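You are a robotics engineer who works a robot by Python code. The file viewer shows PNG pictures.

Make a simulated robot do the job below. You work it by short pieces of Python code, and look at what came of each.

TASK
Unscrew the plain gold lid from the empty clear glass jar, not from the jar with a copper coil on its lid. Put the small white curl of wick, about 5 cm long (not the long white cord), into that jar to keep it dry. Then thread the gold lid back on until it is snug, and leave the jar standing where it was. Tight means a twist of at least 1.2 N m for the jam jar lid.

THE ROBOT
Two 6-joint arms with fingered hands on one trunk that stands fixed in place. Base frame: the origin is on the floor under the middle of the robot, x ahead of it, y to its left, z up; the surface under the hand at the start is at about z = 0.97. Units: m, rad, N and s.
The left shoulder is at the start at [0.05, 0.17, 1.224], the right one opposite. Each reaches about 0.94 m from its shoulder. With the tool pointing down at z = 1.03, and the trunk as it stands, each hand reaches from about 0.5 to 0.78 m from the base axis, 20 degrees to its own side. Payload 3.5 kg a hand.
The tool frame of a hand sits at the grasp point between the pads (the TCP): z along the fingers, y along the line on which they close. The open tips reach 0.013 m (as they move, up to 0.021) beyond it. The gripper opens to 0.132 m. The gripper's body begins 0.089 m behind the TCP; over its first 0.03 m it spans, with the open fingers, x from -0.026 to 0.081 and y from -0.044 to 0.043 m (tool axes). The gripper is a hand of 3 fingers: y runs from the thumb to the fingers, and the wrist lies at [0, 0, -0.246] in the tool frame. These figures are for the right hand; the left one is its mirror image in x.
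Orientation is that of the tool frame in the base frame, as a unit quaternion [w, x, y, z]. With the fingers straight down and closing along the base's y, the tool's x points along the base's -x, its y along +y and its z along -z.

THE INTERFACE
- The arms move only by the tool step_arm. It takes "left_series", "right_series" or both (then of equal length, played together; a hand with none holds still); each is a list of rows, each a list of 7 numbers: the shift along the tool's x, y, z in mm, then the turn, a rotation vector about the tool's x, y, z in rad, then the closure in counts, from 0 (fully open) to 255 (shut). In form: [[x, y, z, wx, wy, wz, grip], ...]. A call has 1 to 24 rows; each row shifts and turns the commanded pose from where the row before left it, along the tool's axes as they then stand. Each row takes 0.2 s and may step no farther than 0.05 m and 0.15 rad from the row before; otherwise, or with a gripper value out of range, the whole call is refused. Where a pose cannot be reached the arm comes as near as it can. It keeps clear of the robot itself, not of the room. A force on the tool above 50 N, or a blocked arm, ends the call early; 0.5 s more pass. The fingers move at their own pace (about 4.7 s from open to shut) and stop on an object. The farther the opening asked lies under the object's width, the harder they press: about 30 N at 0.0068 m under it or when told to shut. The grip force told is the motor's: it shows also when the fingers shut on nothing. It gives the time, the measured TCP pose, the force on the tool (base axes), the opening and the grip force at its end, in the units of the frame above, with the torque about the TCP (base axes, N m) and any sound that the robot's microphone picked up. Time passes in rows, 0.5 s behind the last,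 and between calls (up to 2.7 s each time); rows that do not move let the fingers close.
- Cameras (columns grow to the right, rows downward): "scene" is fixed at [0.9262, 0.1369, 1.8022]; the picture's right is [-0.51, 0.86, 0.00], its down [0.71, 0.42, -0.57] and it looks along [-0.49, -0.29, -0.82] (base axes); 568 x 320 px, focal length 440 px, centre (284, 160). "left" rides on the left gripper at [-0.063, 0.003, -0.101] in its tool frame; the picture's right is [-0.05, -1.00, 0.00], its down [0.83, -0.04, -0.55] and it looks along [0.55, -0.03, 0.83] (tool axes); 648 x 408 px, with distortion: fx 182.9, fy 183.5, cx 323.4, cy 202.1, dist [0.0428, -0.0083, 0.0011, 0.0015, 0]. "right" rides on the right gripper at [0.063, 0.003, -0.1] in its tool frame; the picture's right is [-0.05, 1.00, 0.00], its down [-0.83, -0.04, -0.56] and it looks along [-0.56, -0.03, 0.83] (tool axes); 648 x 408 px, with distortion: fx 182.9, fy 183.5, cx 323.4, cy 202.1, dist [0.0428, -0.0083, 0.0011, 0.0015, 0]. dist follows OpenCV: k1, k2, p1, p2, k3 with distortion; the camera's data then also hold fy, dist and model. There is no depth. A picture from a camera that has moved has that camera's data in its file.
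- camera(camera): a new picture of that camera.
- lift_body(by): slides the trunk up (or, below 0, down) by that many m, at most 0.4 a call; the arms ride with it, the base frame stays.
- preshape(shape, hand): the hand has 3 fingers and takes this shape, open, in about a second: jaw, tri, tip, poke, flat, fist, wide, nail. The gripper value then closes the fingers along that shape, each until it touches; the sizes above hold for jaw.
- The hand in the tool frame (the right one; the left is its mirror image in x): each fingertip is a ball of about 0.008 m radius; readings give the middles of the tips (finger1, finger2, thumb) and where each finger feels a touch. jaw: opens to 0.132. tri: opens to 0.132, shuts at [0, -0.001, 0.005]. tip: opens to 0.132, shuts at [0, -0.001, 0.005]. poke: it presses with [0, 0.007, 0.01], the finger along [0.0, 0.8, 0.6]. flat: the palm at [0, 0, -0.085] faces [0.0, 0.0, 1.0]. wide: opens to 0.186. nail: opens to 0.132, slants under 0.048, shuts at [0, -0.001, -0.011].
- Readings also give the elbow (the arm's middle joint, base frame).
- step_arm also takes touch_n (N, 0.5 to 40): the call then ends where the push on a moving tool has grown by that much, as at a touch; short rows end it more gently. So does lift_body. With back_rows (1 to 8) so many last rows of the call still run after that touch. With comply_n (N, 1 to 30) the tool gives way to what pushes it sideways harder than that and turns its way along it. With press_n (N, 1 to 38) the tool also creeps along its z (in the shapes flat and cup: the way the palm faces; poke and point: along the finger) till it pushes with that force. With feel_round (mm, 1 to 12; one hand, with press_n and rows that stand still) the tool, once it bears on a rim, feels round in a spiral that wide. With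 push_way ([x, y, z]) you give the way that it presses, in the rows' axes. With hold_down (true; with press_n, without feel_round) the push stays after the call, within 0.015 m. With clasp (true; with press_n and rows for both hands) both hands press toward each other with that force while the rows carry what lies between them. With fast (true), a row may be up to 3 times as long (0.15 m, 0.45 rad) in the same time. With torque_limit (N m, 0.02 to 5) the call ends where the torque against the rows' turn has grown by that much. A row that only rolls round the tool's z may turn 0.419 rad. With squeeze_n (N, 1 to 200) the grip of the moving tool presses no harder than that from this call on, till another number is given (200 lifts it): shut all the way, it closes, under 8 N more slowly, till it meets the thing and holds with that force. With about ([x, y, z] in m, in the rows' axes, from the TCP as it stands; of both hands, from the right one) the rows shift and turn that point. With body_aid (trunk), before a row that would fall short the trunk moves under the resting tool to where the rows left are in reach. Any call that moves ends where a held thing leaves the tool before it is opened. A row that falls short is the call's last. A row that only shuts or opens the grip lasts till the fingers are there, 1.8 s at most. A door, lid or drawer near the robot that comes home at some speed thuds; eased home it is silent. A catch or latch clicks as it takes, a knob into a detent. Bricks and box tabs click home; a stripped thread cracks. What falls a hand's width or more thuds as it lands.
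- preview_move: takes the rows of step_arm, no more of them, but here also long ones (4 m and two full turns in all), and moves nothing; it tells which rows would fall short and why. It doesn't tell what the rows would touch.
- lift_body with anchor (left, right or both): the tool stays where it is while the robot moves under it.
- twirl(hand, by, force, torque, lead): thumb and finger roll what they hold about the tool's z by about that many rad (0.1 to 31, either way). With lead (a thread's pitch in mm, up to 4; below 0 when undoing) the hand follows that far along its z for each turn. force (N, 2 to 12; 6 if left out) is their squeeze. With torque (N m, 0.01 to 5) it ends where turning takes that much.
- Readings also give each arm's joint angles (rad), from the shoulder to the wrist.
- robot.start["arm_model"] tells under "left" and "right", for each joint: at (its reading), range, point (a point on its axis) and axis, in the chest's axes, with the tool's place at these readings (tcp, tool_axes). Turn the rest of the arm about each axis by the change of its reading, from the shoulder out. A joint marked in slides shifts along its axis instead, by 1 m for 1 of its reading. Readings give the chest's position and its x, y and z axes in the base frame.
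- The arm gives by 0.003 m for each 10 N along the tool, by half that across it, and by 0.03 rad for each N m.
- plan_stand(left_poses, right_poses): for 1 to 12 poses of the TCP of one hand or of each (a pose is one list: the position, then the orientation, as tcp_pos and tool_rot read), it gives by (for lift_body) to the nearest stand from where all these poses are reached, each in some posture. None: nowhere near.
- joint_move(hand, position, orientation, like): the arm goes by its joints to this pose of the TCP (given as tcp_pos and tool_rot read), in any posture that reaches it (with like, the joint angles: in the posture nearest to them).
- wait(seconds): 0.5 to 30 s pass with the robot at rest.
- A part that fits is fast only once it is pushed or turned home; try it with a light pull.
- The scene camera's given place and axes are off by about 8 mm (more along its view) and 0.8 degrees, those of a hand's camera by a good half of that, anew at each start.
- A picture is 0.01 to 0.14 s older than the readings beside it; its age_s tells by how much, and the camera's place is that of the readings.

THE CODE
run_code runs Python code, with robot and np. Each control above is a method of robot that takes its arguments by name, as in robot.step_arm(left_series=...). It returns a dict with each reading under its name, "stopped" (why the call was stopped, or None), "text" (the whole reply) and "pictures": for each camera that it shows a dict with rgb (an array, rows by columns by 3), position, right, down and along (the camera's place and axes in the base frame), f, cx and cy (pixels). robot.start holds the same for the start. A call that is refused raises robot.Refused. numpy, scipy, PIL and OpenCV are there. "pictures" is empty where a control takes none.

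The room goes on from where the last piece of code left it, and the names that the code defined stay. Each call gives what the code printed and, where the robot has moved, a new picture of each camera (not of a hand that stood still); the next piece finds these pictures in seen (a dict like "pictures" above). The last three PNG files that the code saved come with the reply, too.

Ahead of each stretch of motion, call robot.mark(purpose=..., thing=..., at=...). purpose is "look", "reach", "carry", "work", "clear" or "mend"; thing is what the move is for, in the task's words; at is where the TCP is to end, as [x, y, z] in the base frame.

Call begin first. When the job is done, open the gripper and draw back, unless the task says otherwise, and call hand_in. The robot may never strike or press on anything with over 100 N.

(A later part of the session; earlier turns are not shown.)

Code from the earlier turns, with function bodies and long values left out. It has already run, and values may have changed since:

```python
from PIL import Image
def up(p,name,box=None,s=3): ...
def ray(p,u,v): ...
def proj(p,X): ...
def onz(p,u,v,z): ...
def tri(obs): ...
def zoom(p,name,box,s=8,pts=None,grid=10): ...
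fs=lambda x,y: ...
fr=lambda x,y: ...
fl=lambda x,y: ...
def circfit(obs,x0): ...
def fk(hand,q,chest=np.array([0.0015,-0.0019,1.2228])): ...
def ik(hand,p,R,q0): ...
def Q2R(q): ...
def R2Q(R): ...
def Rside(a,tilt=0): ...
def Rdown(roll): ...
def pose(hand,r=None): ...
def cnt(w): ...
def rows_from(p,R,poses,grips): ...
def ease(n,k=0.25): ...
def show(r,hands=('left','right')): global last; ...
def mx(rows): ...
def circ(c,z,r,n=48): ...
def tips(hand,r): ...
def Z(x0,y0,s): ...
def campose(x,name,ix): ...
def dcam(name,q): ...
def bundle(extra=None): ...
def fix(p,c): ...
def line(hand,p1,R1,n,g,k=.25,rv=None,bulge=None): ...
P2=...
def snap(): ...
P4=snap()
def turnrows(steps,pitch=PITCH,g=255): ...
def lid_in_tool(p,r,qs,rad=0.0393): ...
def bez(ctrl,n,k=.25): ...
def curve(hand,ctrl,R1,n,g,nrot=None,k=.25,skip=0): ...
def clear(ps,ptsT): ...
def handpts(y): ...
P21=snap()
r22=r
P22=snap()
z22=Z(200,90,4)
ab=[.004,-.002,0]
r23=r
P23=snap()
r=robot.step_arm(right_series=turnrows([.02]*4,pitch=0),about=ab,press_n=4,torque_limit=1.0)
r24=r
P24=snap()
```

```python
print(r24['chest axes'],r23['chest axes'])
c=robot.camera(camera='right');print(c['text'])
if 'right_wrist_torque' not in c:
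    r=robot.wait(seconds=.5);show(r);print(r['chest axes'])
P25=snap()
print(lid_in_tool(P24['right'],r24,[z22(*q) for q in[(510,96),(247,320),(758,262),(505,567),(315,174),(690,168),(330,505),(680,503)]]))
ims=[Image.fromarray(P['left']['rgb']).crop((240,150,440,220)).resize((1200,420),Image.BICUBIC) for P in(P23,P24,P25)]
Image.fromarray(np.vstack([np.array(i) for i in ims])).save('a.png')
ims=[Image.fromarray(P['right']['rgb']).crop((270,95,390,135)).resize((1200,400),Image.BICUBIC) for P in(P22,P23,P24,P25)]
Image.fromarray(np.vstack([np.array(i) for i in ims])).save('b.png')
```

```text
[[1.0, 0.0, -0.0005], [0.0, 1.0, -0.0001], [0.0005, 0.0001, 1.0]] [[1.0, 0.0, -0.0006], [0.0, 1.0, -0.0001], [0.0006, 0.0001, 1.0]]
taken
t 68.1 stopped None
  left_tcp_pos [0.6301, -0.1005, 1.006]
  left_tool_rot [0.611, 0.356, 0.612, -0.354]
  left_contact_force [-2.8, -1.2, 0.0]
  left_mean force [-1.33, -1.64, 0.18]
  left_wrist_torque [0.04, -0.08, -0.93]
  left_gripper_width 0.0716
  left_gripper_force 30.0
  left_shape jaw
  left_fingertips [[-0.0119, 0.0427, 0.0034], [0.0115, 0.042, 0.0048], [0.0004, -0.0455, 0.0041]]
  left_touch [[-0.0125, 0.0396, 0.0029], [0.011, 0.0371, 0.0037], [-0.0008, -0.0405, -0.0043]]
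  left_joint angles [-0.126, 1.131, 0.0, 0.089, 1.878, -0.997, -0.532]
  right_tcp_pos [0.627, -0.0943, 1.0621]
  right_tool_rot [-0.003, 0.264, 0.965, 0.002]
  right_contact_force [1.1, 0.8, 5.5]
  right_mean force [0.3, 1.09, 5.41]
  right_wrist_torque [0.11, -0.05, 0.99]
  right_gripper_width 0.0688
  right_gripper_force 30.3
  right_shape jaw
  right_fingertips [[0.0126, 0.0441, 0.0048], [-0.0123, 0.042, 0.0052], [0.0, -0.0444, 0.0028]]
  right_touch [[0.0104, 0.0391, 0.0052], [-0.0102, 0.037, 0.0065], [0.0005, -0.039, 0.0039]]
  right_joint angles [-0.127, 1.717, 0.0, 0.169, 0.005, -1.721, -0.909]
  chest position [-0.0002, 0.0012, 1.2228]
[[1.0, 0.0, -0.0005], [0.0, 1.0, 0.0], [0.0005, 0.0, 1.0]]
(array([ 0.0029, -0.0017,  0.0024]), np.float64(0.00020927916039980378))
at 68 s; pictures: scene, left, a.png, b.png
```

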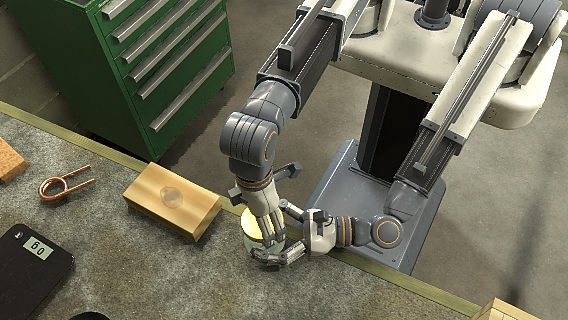

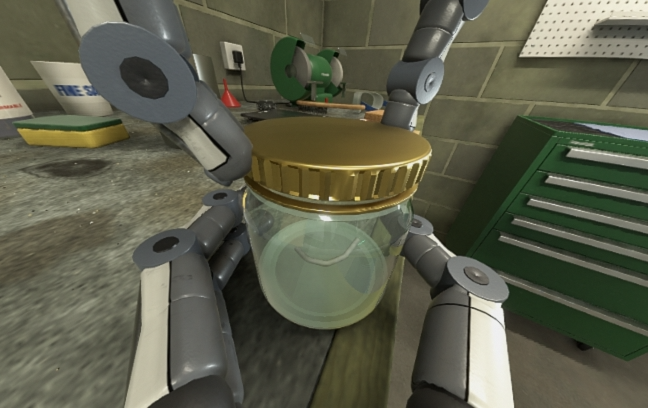

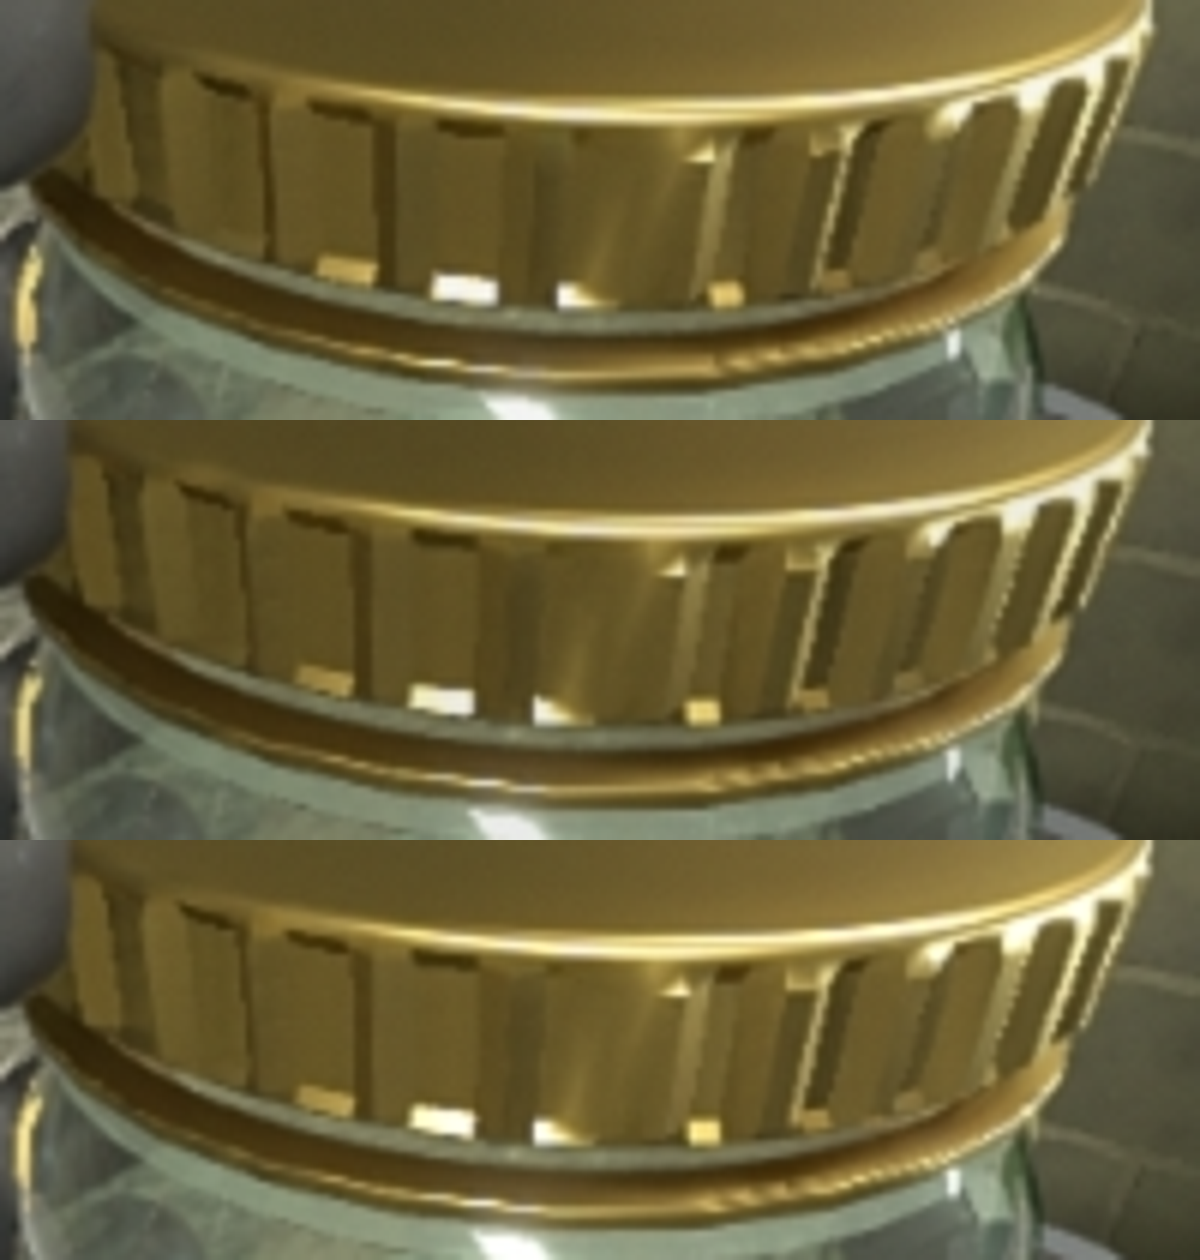

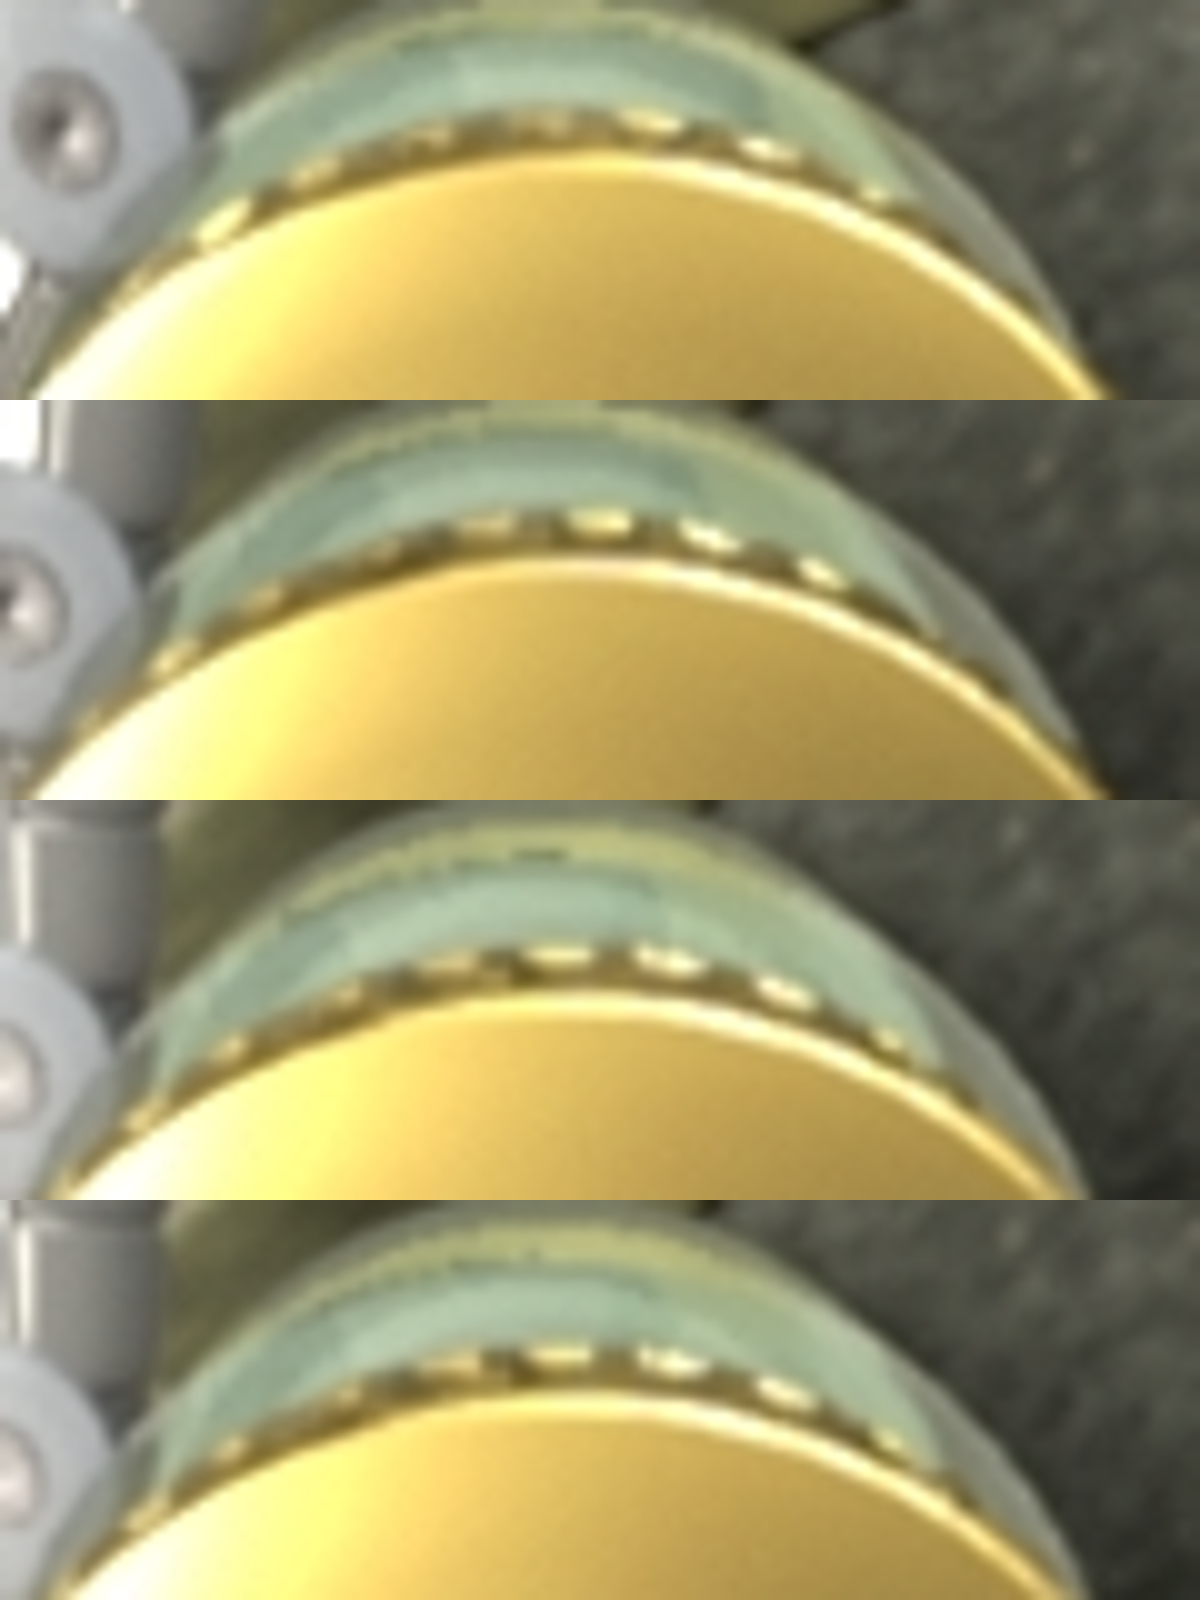

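```python
robot.mark(purpose='work',thing='gold lid (grip lower to tighten)',at=[.625,-.094,1.058])
g=cnt(.088)
rows=[[0,0,0,0,0,0,g],[1.0,-.2,.6,0,0,-.08,g],[1.0,-.2,1.2,0,0,-.12,g],[.9,0,.9,0,0,-.08,g]]
r=robot.step_arm(right_series=rows);show(r);r26=r
P26=snap()
zoom(P26['left'],'a.png',(185,80,465,340),4,grid=20)
zoom(P26['right'],'c.png',(200,90,450,270),4,grid=20)
```

```text
t 70.5 stopped None
  left_tcp_pos [0.6316, -0.101, 1.006]
  left_tool_rot [0.616, 0.346, 0.617, -0.346]
  left_contact_force [1.3, -0.3, 0.5]
  left_wrist_torque [0.03, -0.08, -0.02]
  left_gripper_width 0.0715
  left_gripper_force 29.8
  left_shape jaw
  left_fingertips [[-0.0119, 0.0437, 0.0046], [0.0115, 0.042, 0.0048], [0.0004, -0.0455, 0.0041]]
  left_touch [[-0.0121, 0.0383, 0.003], [0.0113, 0.0378, 0.0029], [-0.0006, -0.0415, -0.007]]
  left_joint angles [-0.133, 1.127, 0.0, 0.086, 1.904, -0.967, -0.548]
  right_tcp_pos [0.6245, -0.0952, 1.0587]
  right_tool_rot [-0.002, 0.143, 0.99, -0.002]
  right_contact_force [-0.3, -0.5, -0.4]
  right_wrist_torque [-0.01, -0.01, 0.01]
  right_gripper_width 0.0893
  right_gripper_force 0.1
  right_shape jaw
  right_fingertips [[0.0115, 0.0514, 0.0056], [-0.0125, 0.0517, 0.0046], [-0.0002, -0.053, 0.0035]]
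  right_joint angles [-0.133, 1.712, 0.0, 0.166, -0.002, -1.716, -1.15]
  right joints allow a turn about the tool's z of [4.014, -1.745]
  chest position [0.0004, 0.0011, 1.2228]
at 71 s; pictures: scene, right, left, a.png, c.png
```

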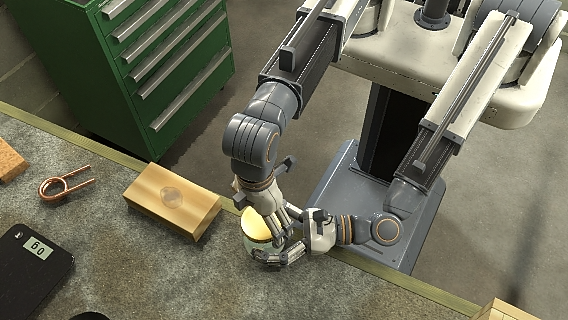

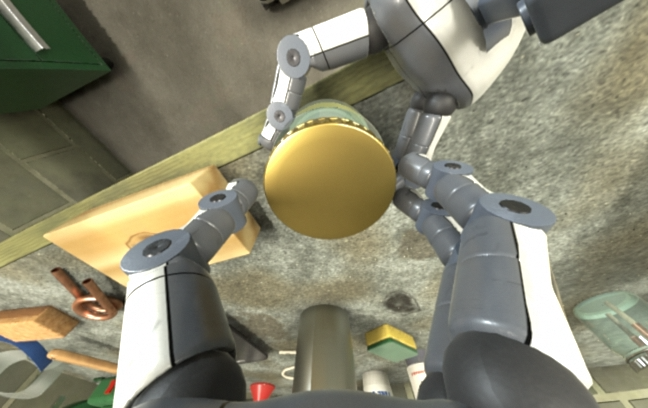

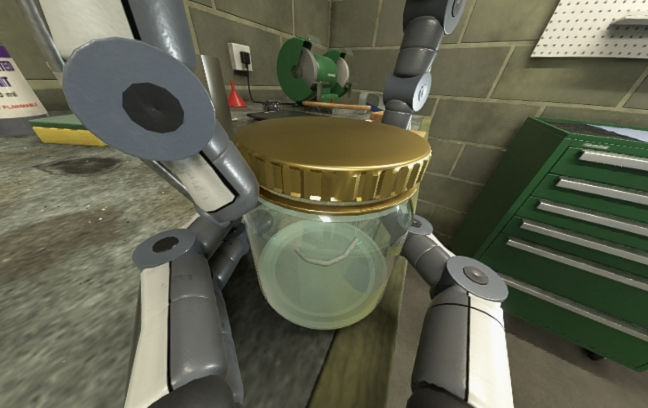

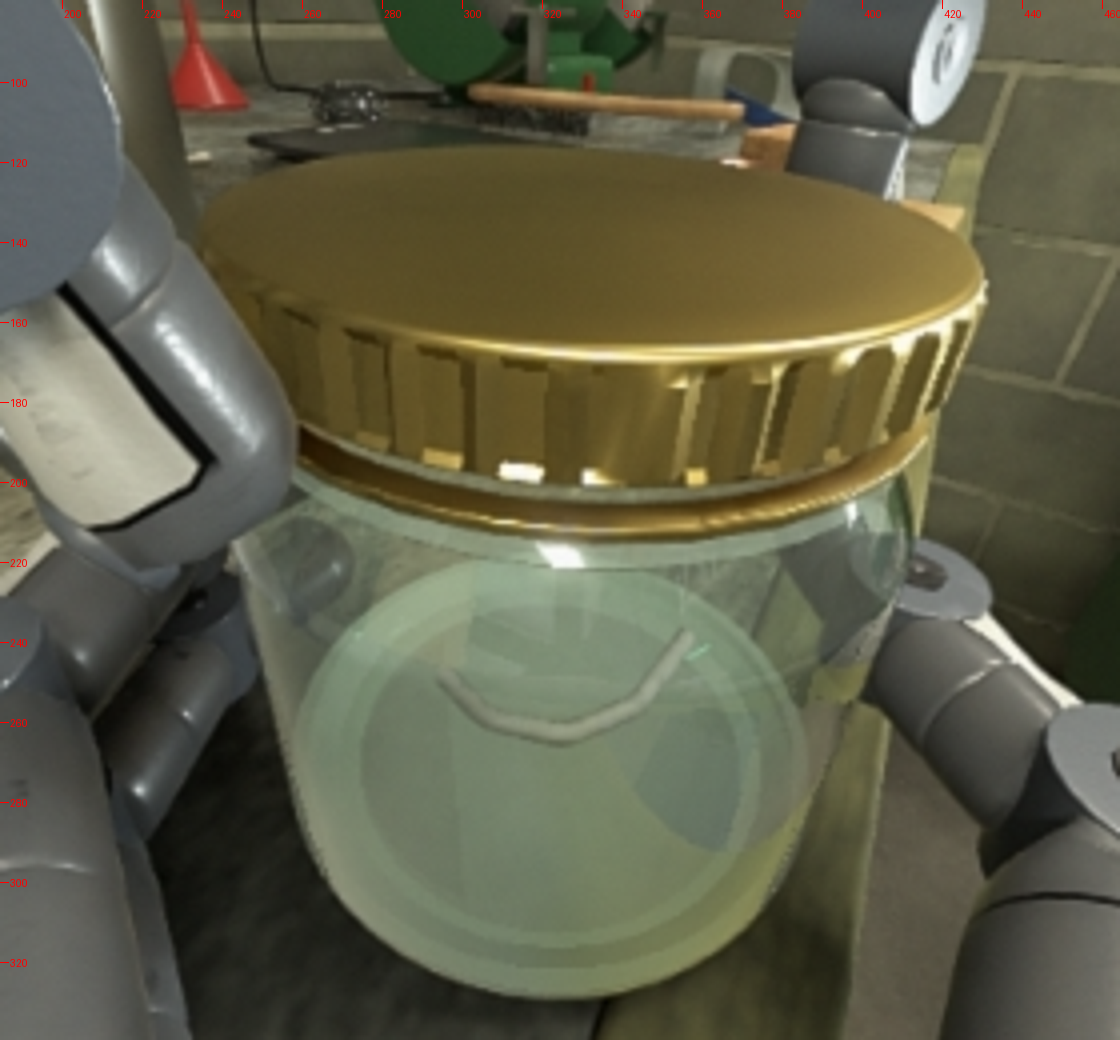

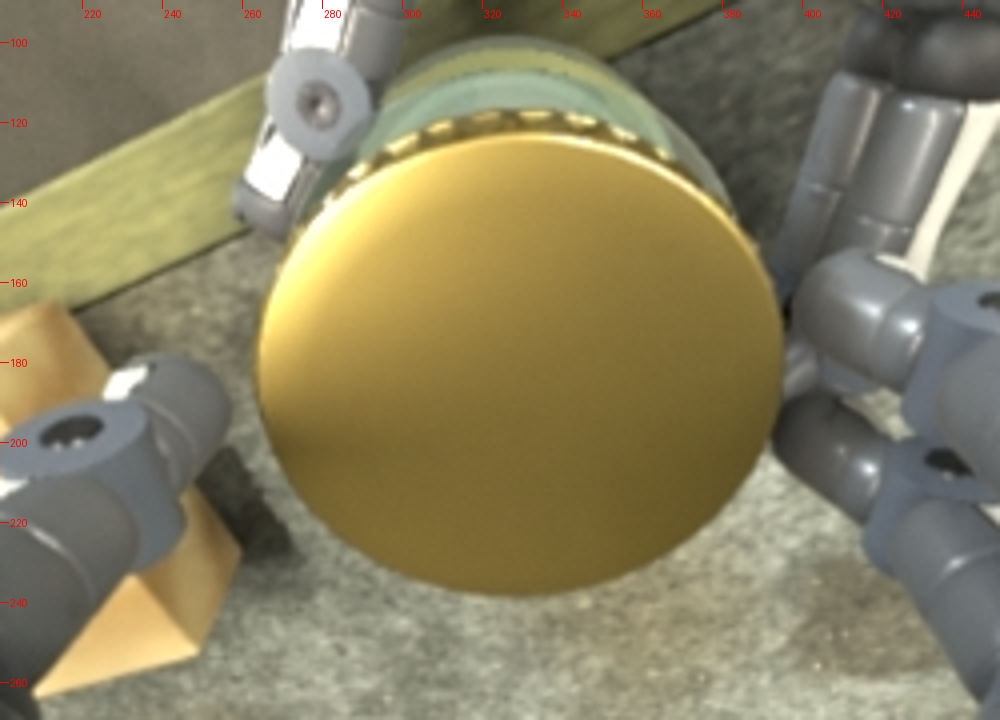

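```python
c,e=lid_in_tool(P26['right'],r26,[z22(*q) for q in[(525,133),(260,355),(783,350),(520,597),(330,208),(715,205),(335,533),(700,535)]]);print(c,e)
d=np.clip([c[0]*1000+.6,c[1]*1000+1.9,c[2]*1000+1.8],-2.5,2.5);print(d)
r=robot.step_arm(right_series=[[d[0],d[1],d[2],0,0,0,g],[0,0,0,0,0,0,255],[0,0,0,0,0,0,255]]);show(r);r27=r
P27=snap()
robot.mark(purpose='work',thing='gold lid (tighten)',at=[.625,-.094,1.058])
ab=[-.0006,-.0019,0]
r=robot.step_arm(right_series=turnrows([.025]*8,pitch=7),about=ab,torque_limit=1.9);show(r);r28=r
P28=snap()
def cmp(Ps):
    ims=[Image.fromarray(P['left']['rgb']).crop((240,150,440,280)).resize((1000,650),Image.BICUBIC) for P in Ps]
    Image.fromarray(np.vstack([np.array(i) for i in ims])).save('a.png')
    ims=[Image.fromarray(P['right']['rgb']).crop((270,100,390,145)).resize((1200,450),Image.BICUBIC) for P in Ps]
    Image.fromarray(np.vstack([np.array(i) for i in ims])).save('b.png')
cmp([P27,P28])
```

```text
[-0.0001  0.0033 -0.0008] 0.00020032592691129994
[0.4919 2.5    0.9929]
t 72.2 stopped None
  left_tcp_pos [0.6315, -0.101, 1.0061]
  left_tool_rot [0.616, 0.347, 0.617, -0.346]
  left_contact_force [0.3, -1.0, 0.2]
  left_mean force [-0.07, -1.05, 0.64]
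  left_wrist_torque [0.02, -0.04, -0.04]
  left_gripper_width 0.0715
  left_gripper_force 29.4
  left_shape jaw
  left_fingertips [[-0.0119, 0.0437, 0.0046], [0.0115, 0.042, 0.0048], [0.0004, -0.0455, 0.0041]]
  left_touch [[-0.0123, 0.0394, 0.0025], [0.0113, 0.0378, 0.0032], [-0.0002, -0.0419, -0.0072]]
  left_joint angles [-0.133, 1.127, 0.0, 0.084, 1.902, -0.967, -0.548]
  right_tcp_pos [0.6237, -0.0935, 1.0564]
  right_tool_rot [-0.002, 0.145, 0.989, -0.001]
  right_contact_force [0.9, 0.1, 0.4]
  right_mean force [-0.47, 1.13, 0.05]
  right_wrist_torque [0.06, 0.0, 0.03]
  right_gripper_width 0.0705
  right_gripper_force 29.8
  right_shape jaw
  right_fingertips [[0.0124, 0.043, 0.0052], [-0.0111, 0.0444, 0.0048], [-0.0001, -0.0453, 0.0046]]
  right_touch [[0.0087, 0.0387, 0.0049], [-0.01, 0.0389, 0.0048], [-0.0003, -0.0381, 0.0035]]
  right_joint angles [-0.134, 1.709, 0.0, 0.166, 0.0, -1.712, -1.147]
  right joints allow a turn about the tool's z of [4.014, -1.745]
  chest position [0.0004, 0.0012, 1.2228]
t 74.9 stopped None
  left_tcp_pos [0.6294, -0.1018, 1.0052]
  left_tool_rot [0.609, 0.358, 0.61, -0.357]
  left_contact_force [0.3, -2.4, 1.4]
  left_wrist_torque [0.07, -0.05, -1.1]
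  left_gripper_width 0.0707
  left_gripper_force 29.8
  left_shape jaw
  left_fingertips [[-0.0121, 0.045, 0.0048], [0.0117, 0.0433, 0.0049], [-0.0001, -0.0458, 0.0044]]
  left_touch [[-0.0126, 0.0403, 0.0029], [0.0111, 0.0389, 0.003], [-0.0002, -0.0398, 0.0001]]
  left_joint angles [-0.124, 1.133, 0.0, 0.091, 1.873, -1.002, -0.527]
  right_tcp_pos [0.6256, -0.0921, 1.056]
  right_tool_rot [-0.001, 0.223, 0.975, -0.001]
  right_contact_force [0.1, 1.8, 0.4]
  right_wrist_torque [0.09, -0.01, 1.15]
  right_gripper_width 0.0705
  right_gripper_force 30.0
  right_shape jaw
  right_fingertips [[0.0124, 0.043, 0.0052], [-0.0111, 0.0444, 0.0048], [-0.0001, -0.0453, 0.0046]]
  right_touch [[0.01, 0.0393, 0.0053], [-0.0102, 0.0392, 0.0052], [0.0006, -0.0391, 0.0023]]
  right_joint angles [-0.136, 1.709, 0.0, 0.164, -0.002, -1.709, -0.983]
  right joints allow a turn about the tool's z of [3.84, -1.92]
  chest position [0.0002, 0.0013, 1.2228]
at 75 s; pictures: scene, right, left, a.png, b.png
```

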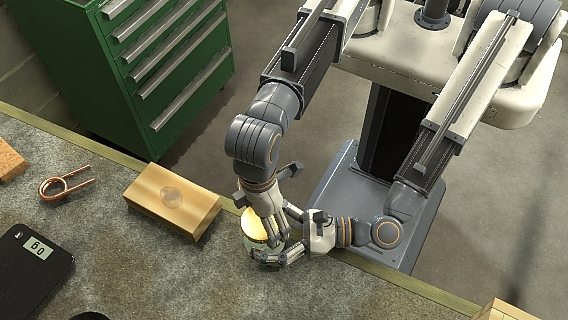

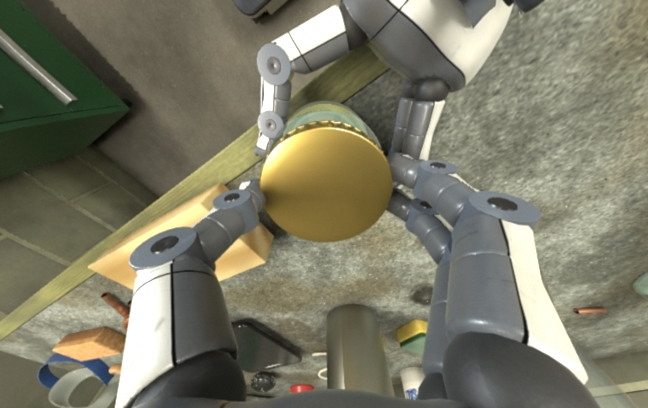

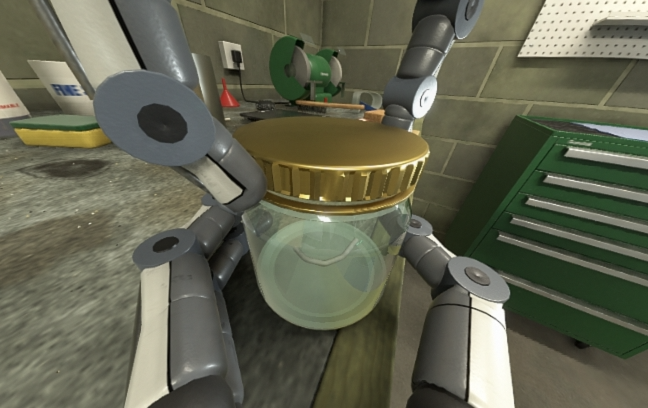

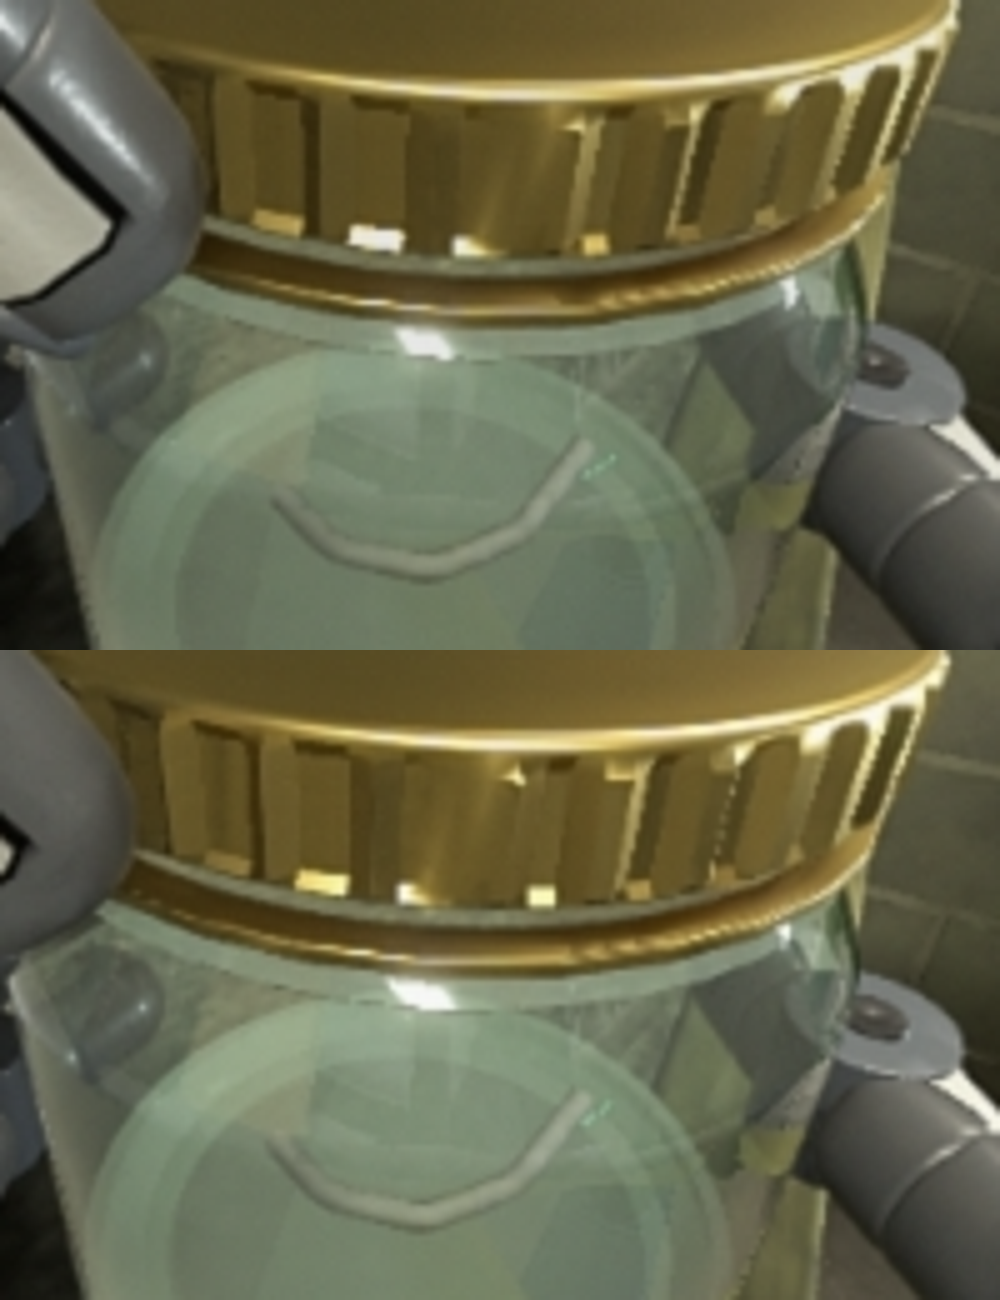

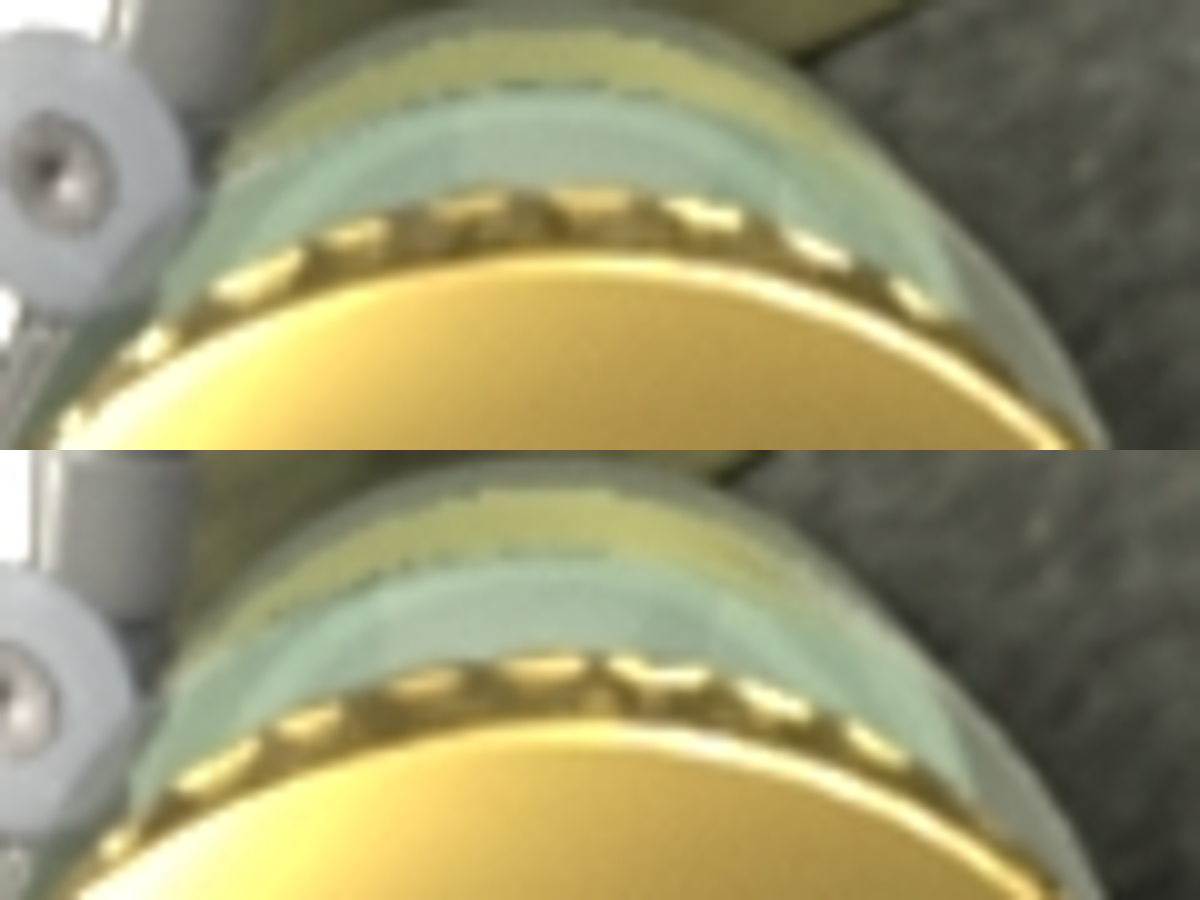

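```python
r=robot.step_arm(right_series=turnrows([.045]*6,pitch=4),about=[-.001,-.0015,0],torque_limit=1.0);show(r);r29=r
P29=snap();cmp([P28,P29])
```

```text
t 76.6 stopped None
  left_tcp_pos [0.6299, -0.1022, 1.0051]
  left_tool_rot [0.611, 0.356, 0.612, -0.355]
  left_contact_force [-0.6, -3.1, 1.0]
  left_wrist_torque [0.1, -0.1, -0.94]
  left_gripper_width 0.0694
  left_gripper_force 29.9
  left_shape jaw
  left_fingertips [[-0.0125, 0.0432, 0.005], [0.0118, 0.0429, 0.0056], [-0.0001, -0.0458, 0.0044]]
  left_touch [[-0.0114, 0.0386, 0.0018], [0.0112, 0.0388, 0.0033], [-0.0003, -0.0399, 0.0004]]
  left_joint angles [-0.126, 1.133, 0.0, 0.089, 1.876, -0.995, -0.529]
  right_tcp_pos [0.6251, -0.091, 1.0558]
  right_tool_rot [0.0, 0.356, 0.935, 0.002]
  right_contact_force [-0.3, 2.4, 0.1]
  right_wrist_torque [0.06, -0.04, 0.93]
  right_gripper_width 0.0704
  right_gripper_force 30.0
  right_shape jaw
  right_fingertips [[0.0124, 0.043, 0.0052], [-0.0119, 0.0432, 0.005], [-0.0001, -0.0453, 0.0046]]
  right_touch [[0.0104, 0.0389, 0.0053], [-0.0102, 0.0382, 0.0049], [0.0015, -0.0396, 0.0042]]
  right_joint angles [-0.136, 1.709, 0.0, 0.166, 0.003, -1.709, -0.707]
  right joints allow a turn about the tool's z of [3.665, -2.269]
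  chest position [0.0003, 0.0012, 1.2228]
at 77 s; pictures: scene, right, left, a.png, b.png
```

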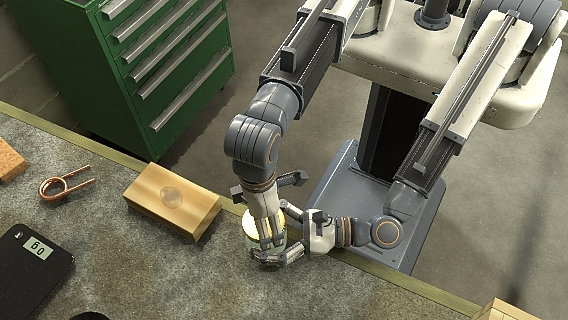

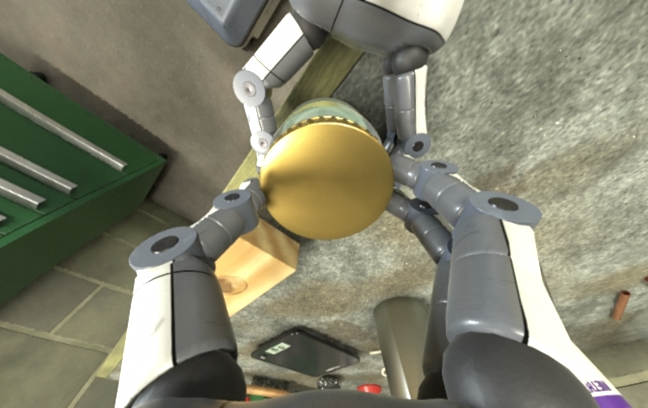

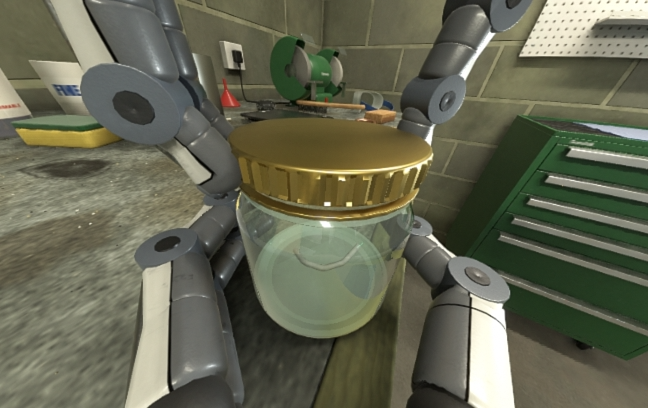

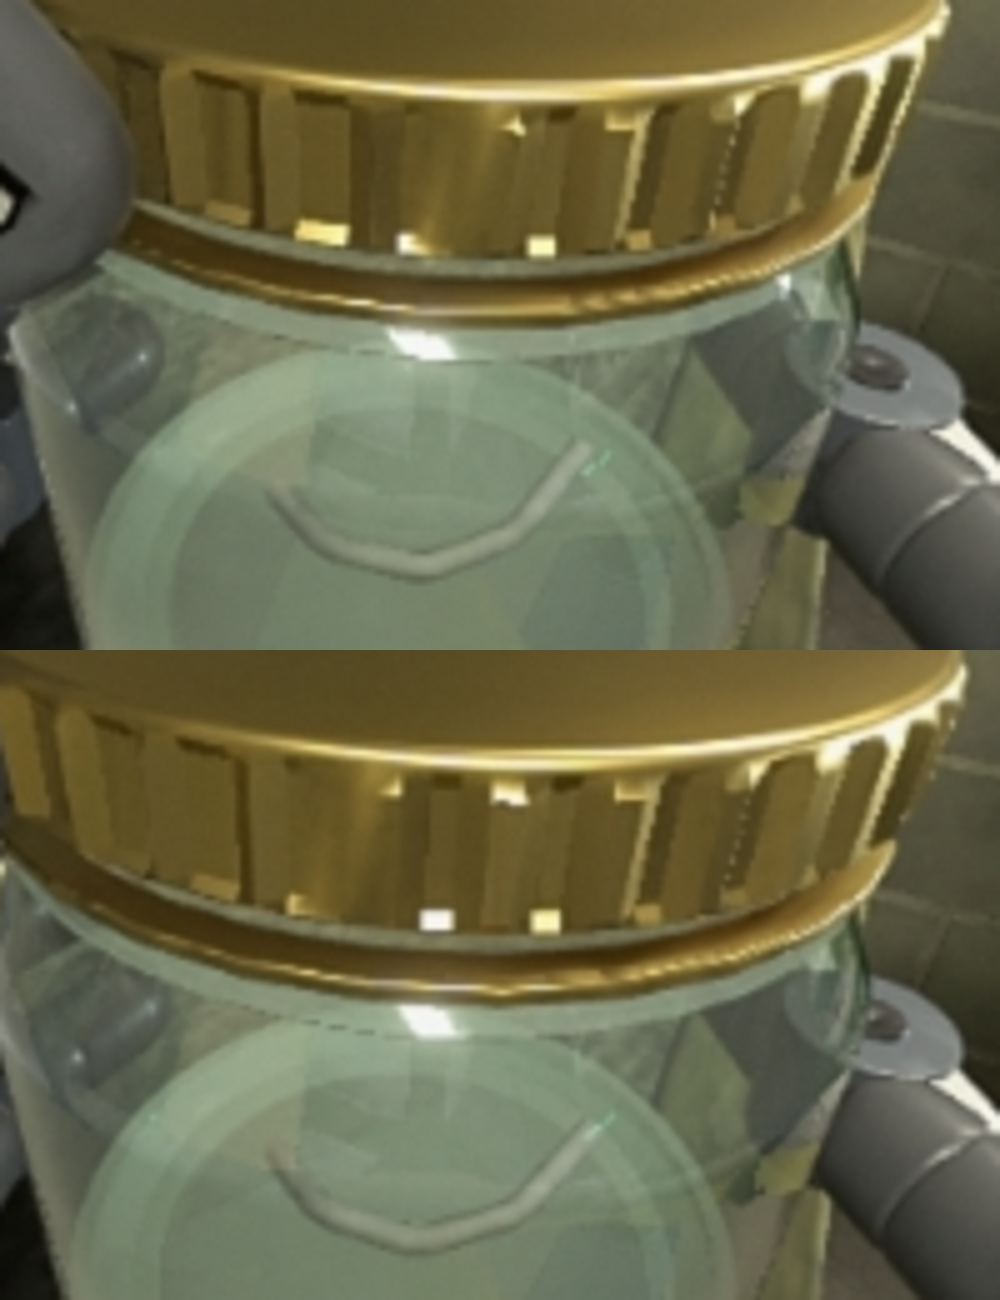

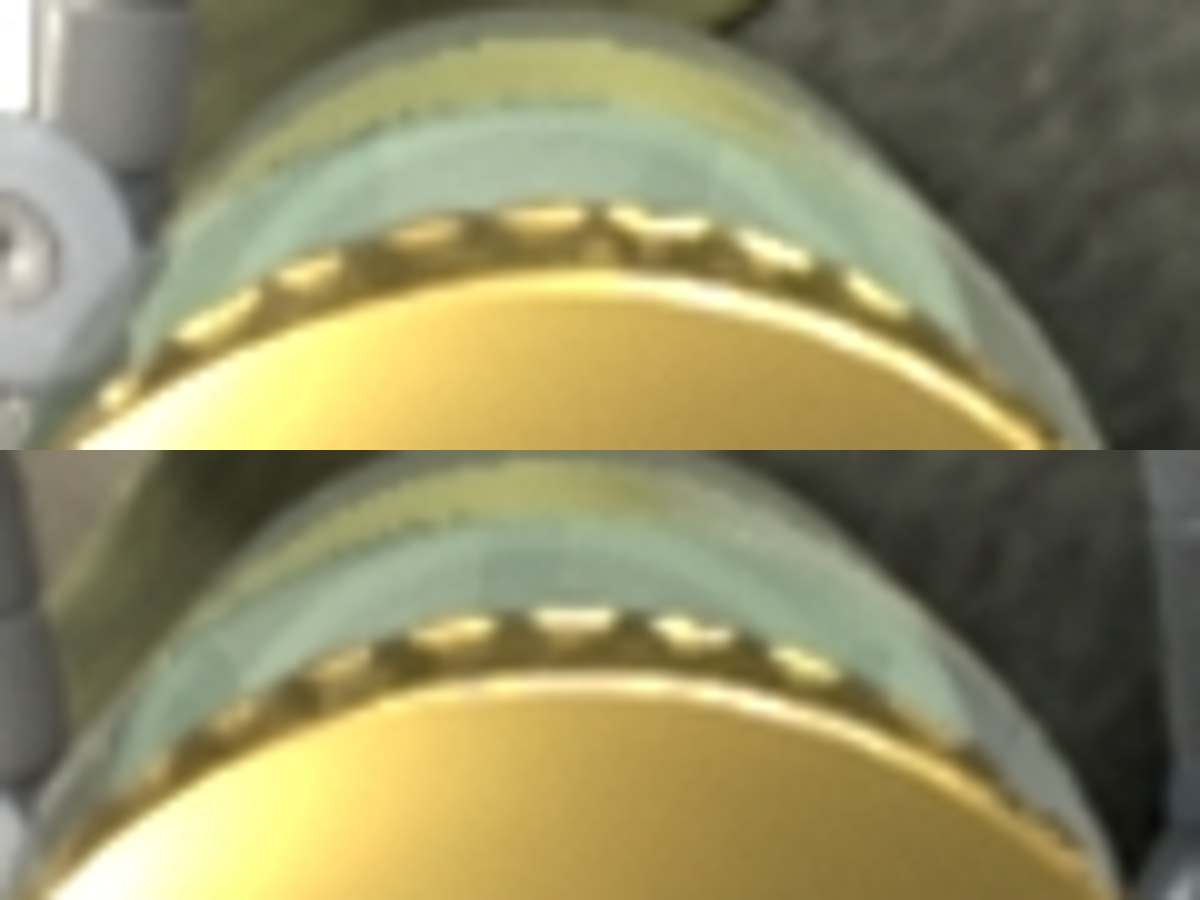

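```python
robot.mark(purpose='mend',thing='empty clear glass jar (slipped in the holding hand)',at=[.628,-.097,1.006])
g=cnt(.092)
r=robot.step_arm(left_series=[[0,0,0,0,0,0,g]]);last=r
pr,Rr_=pose('right');jc=pr+Rr_@np.array([0,-.0012,0]);J0=np.array([.6298,-.1000])
d=Rr_.T@np.r_[J0-jc[:2],0]*1000;print('jar',jc,'shift',d)
e=np.diff(np.r_[0,ease(5,.4)])
rowsR=[[*(d*k),0,0,0,255] for k in e]
pl,Rl_=pose('left');tl=np.r_[J0,1.006]-Rl_[:,2]*.003+Rl_[:,1]*.0012;dl=Rl_.T@(tl-pl)*1000;dl[0]=0;print('left shift',dl)
rowsL=[[*(dl*k),0,0,0,g] for k in e]
r=robot.step_arm(left_series=rowsL,right_series=rowsR);show(r);r30=r
P30=snap()
m=np.r_[circ(J0,1.0587,.0393),circ(J0,1.044,.040),circ(J0,.973,.041),tips('left',r)]
zoom(P30['left'],'a.png',(185,80,465,340),4,proj(fix(P30['left'],'left'),m),grid=20)
zoom(P2['left'],'b.png',(185,80,465,340),4,proj(fix(P2['left'],'left'),m),grid=20)
```

```text
jar [ 0.6248 -0.0932  1.0562] shift [-8.3437 -1.5041 -0.009 ]
left shift [ 0.     -0.1264 -4.8607]
t 79.3 stopped None
  left_tcp_pos [0.6285, -0.0972, 1.0063]
  left_tool_rot [0.616, 0.347, 0.617, -0.347]
  left_contact_force [0.0, -0.1, 0.9]
  left_wrist_torque [0.02, 0.03, 0.01]
  left_gripper_width 0.0927
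  left_gripper_force 0.1
  left_shape jaw
  left_fingertips [[-0.012, 0.0542, 0.0043], [0.0116, 0.0537, 0.0064], [0.0002, -0.0552, 0.0042]]
  left_joint angles [-0.124, 1.126, 0.0, 0.082, 1.899, -0.976, -0.546]
  right_tcp_pos [0.6303, -0.0991, 1.0573]
  right_tool_rot [0.0, 0.37, 0.929, 0.0]
  right_contact_force [0.0, -0.5, 0.0]
  right_wrist_torque [0.02, 0.02, 0.01]
  right_gripper_width 0.0702
  right_gripper_force 29.8
  right_shape jaw
  right_fingertips [[0.0124, 0.043, 0.0052], [-0.0119, 0.0432, 0.005], [-0.0001, -0.0453, 0.0046]]
  right_touch [[0.0112, 0.0387, 0.0053], [-0.0104, 0.0383, 0.004], [0.0007, -0.0392, 0.0033]]
  right_joint angles [-0.12, 1.709, 0.0, 0.169, 0.002, -1.709, -0.691]
  left joints allow a turn about the tool's z of [2.443, -3.491]
  right joints allow a turn about the tool's z of [3.665, -2.269]
  chest position [0.0007, 0.0006, 1.2231]
at 80 s; pictures: scene, right, left, a.png, b.png
```

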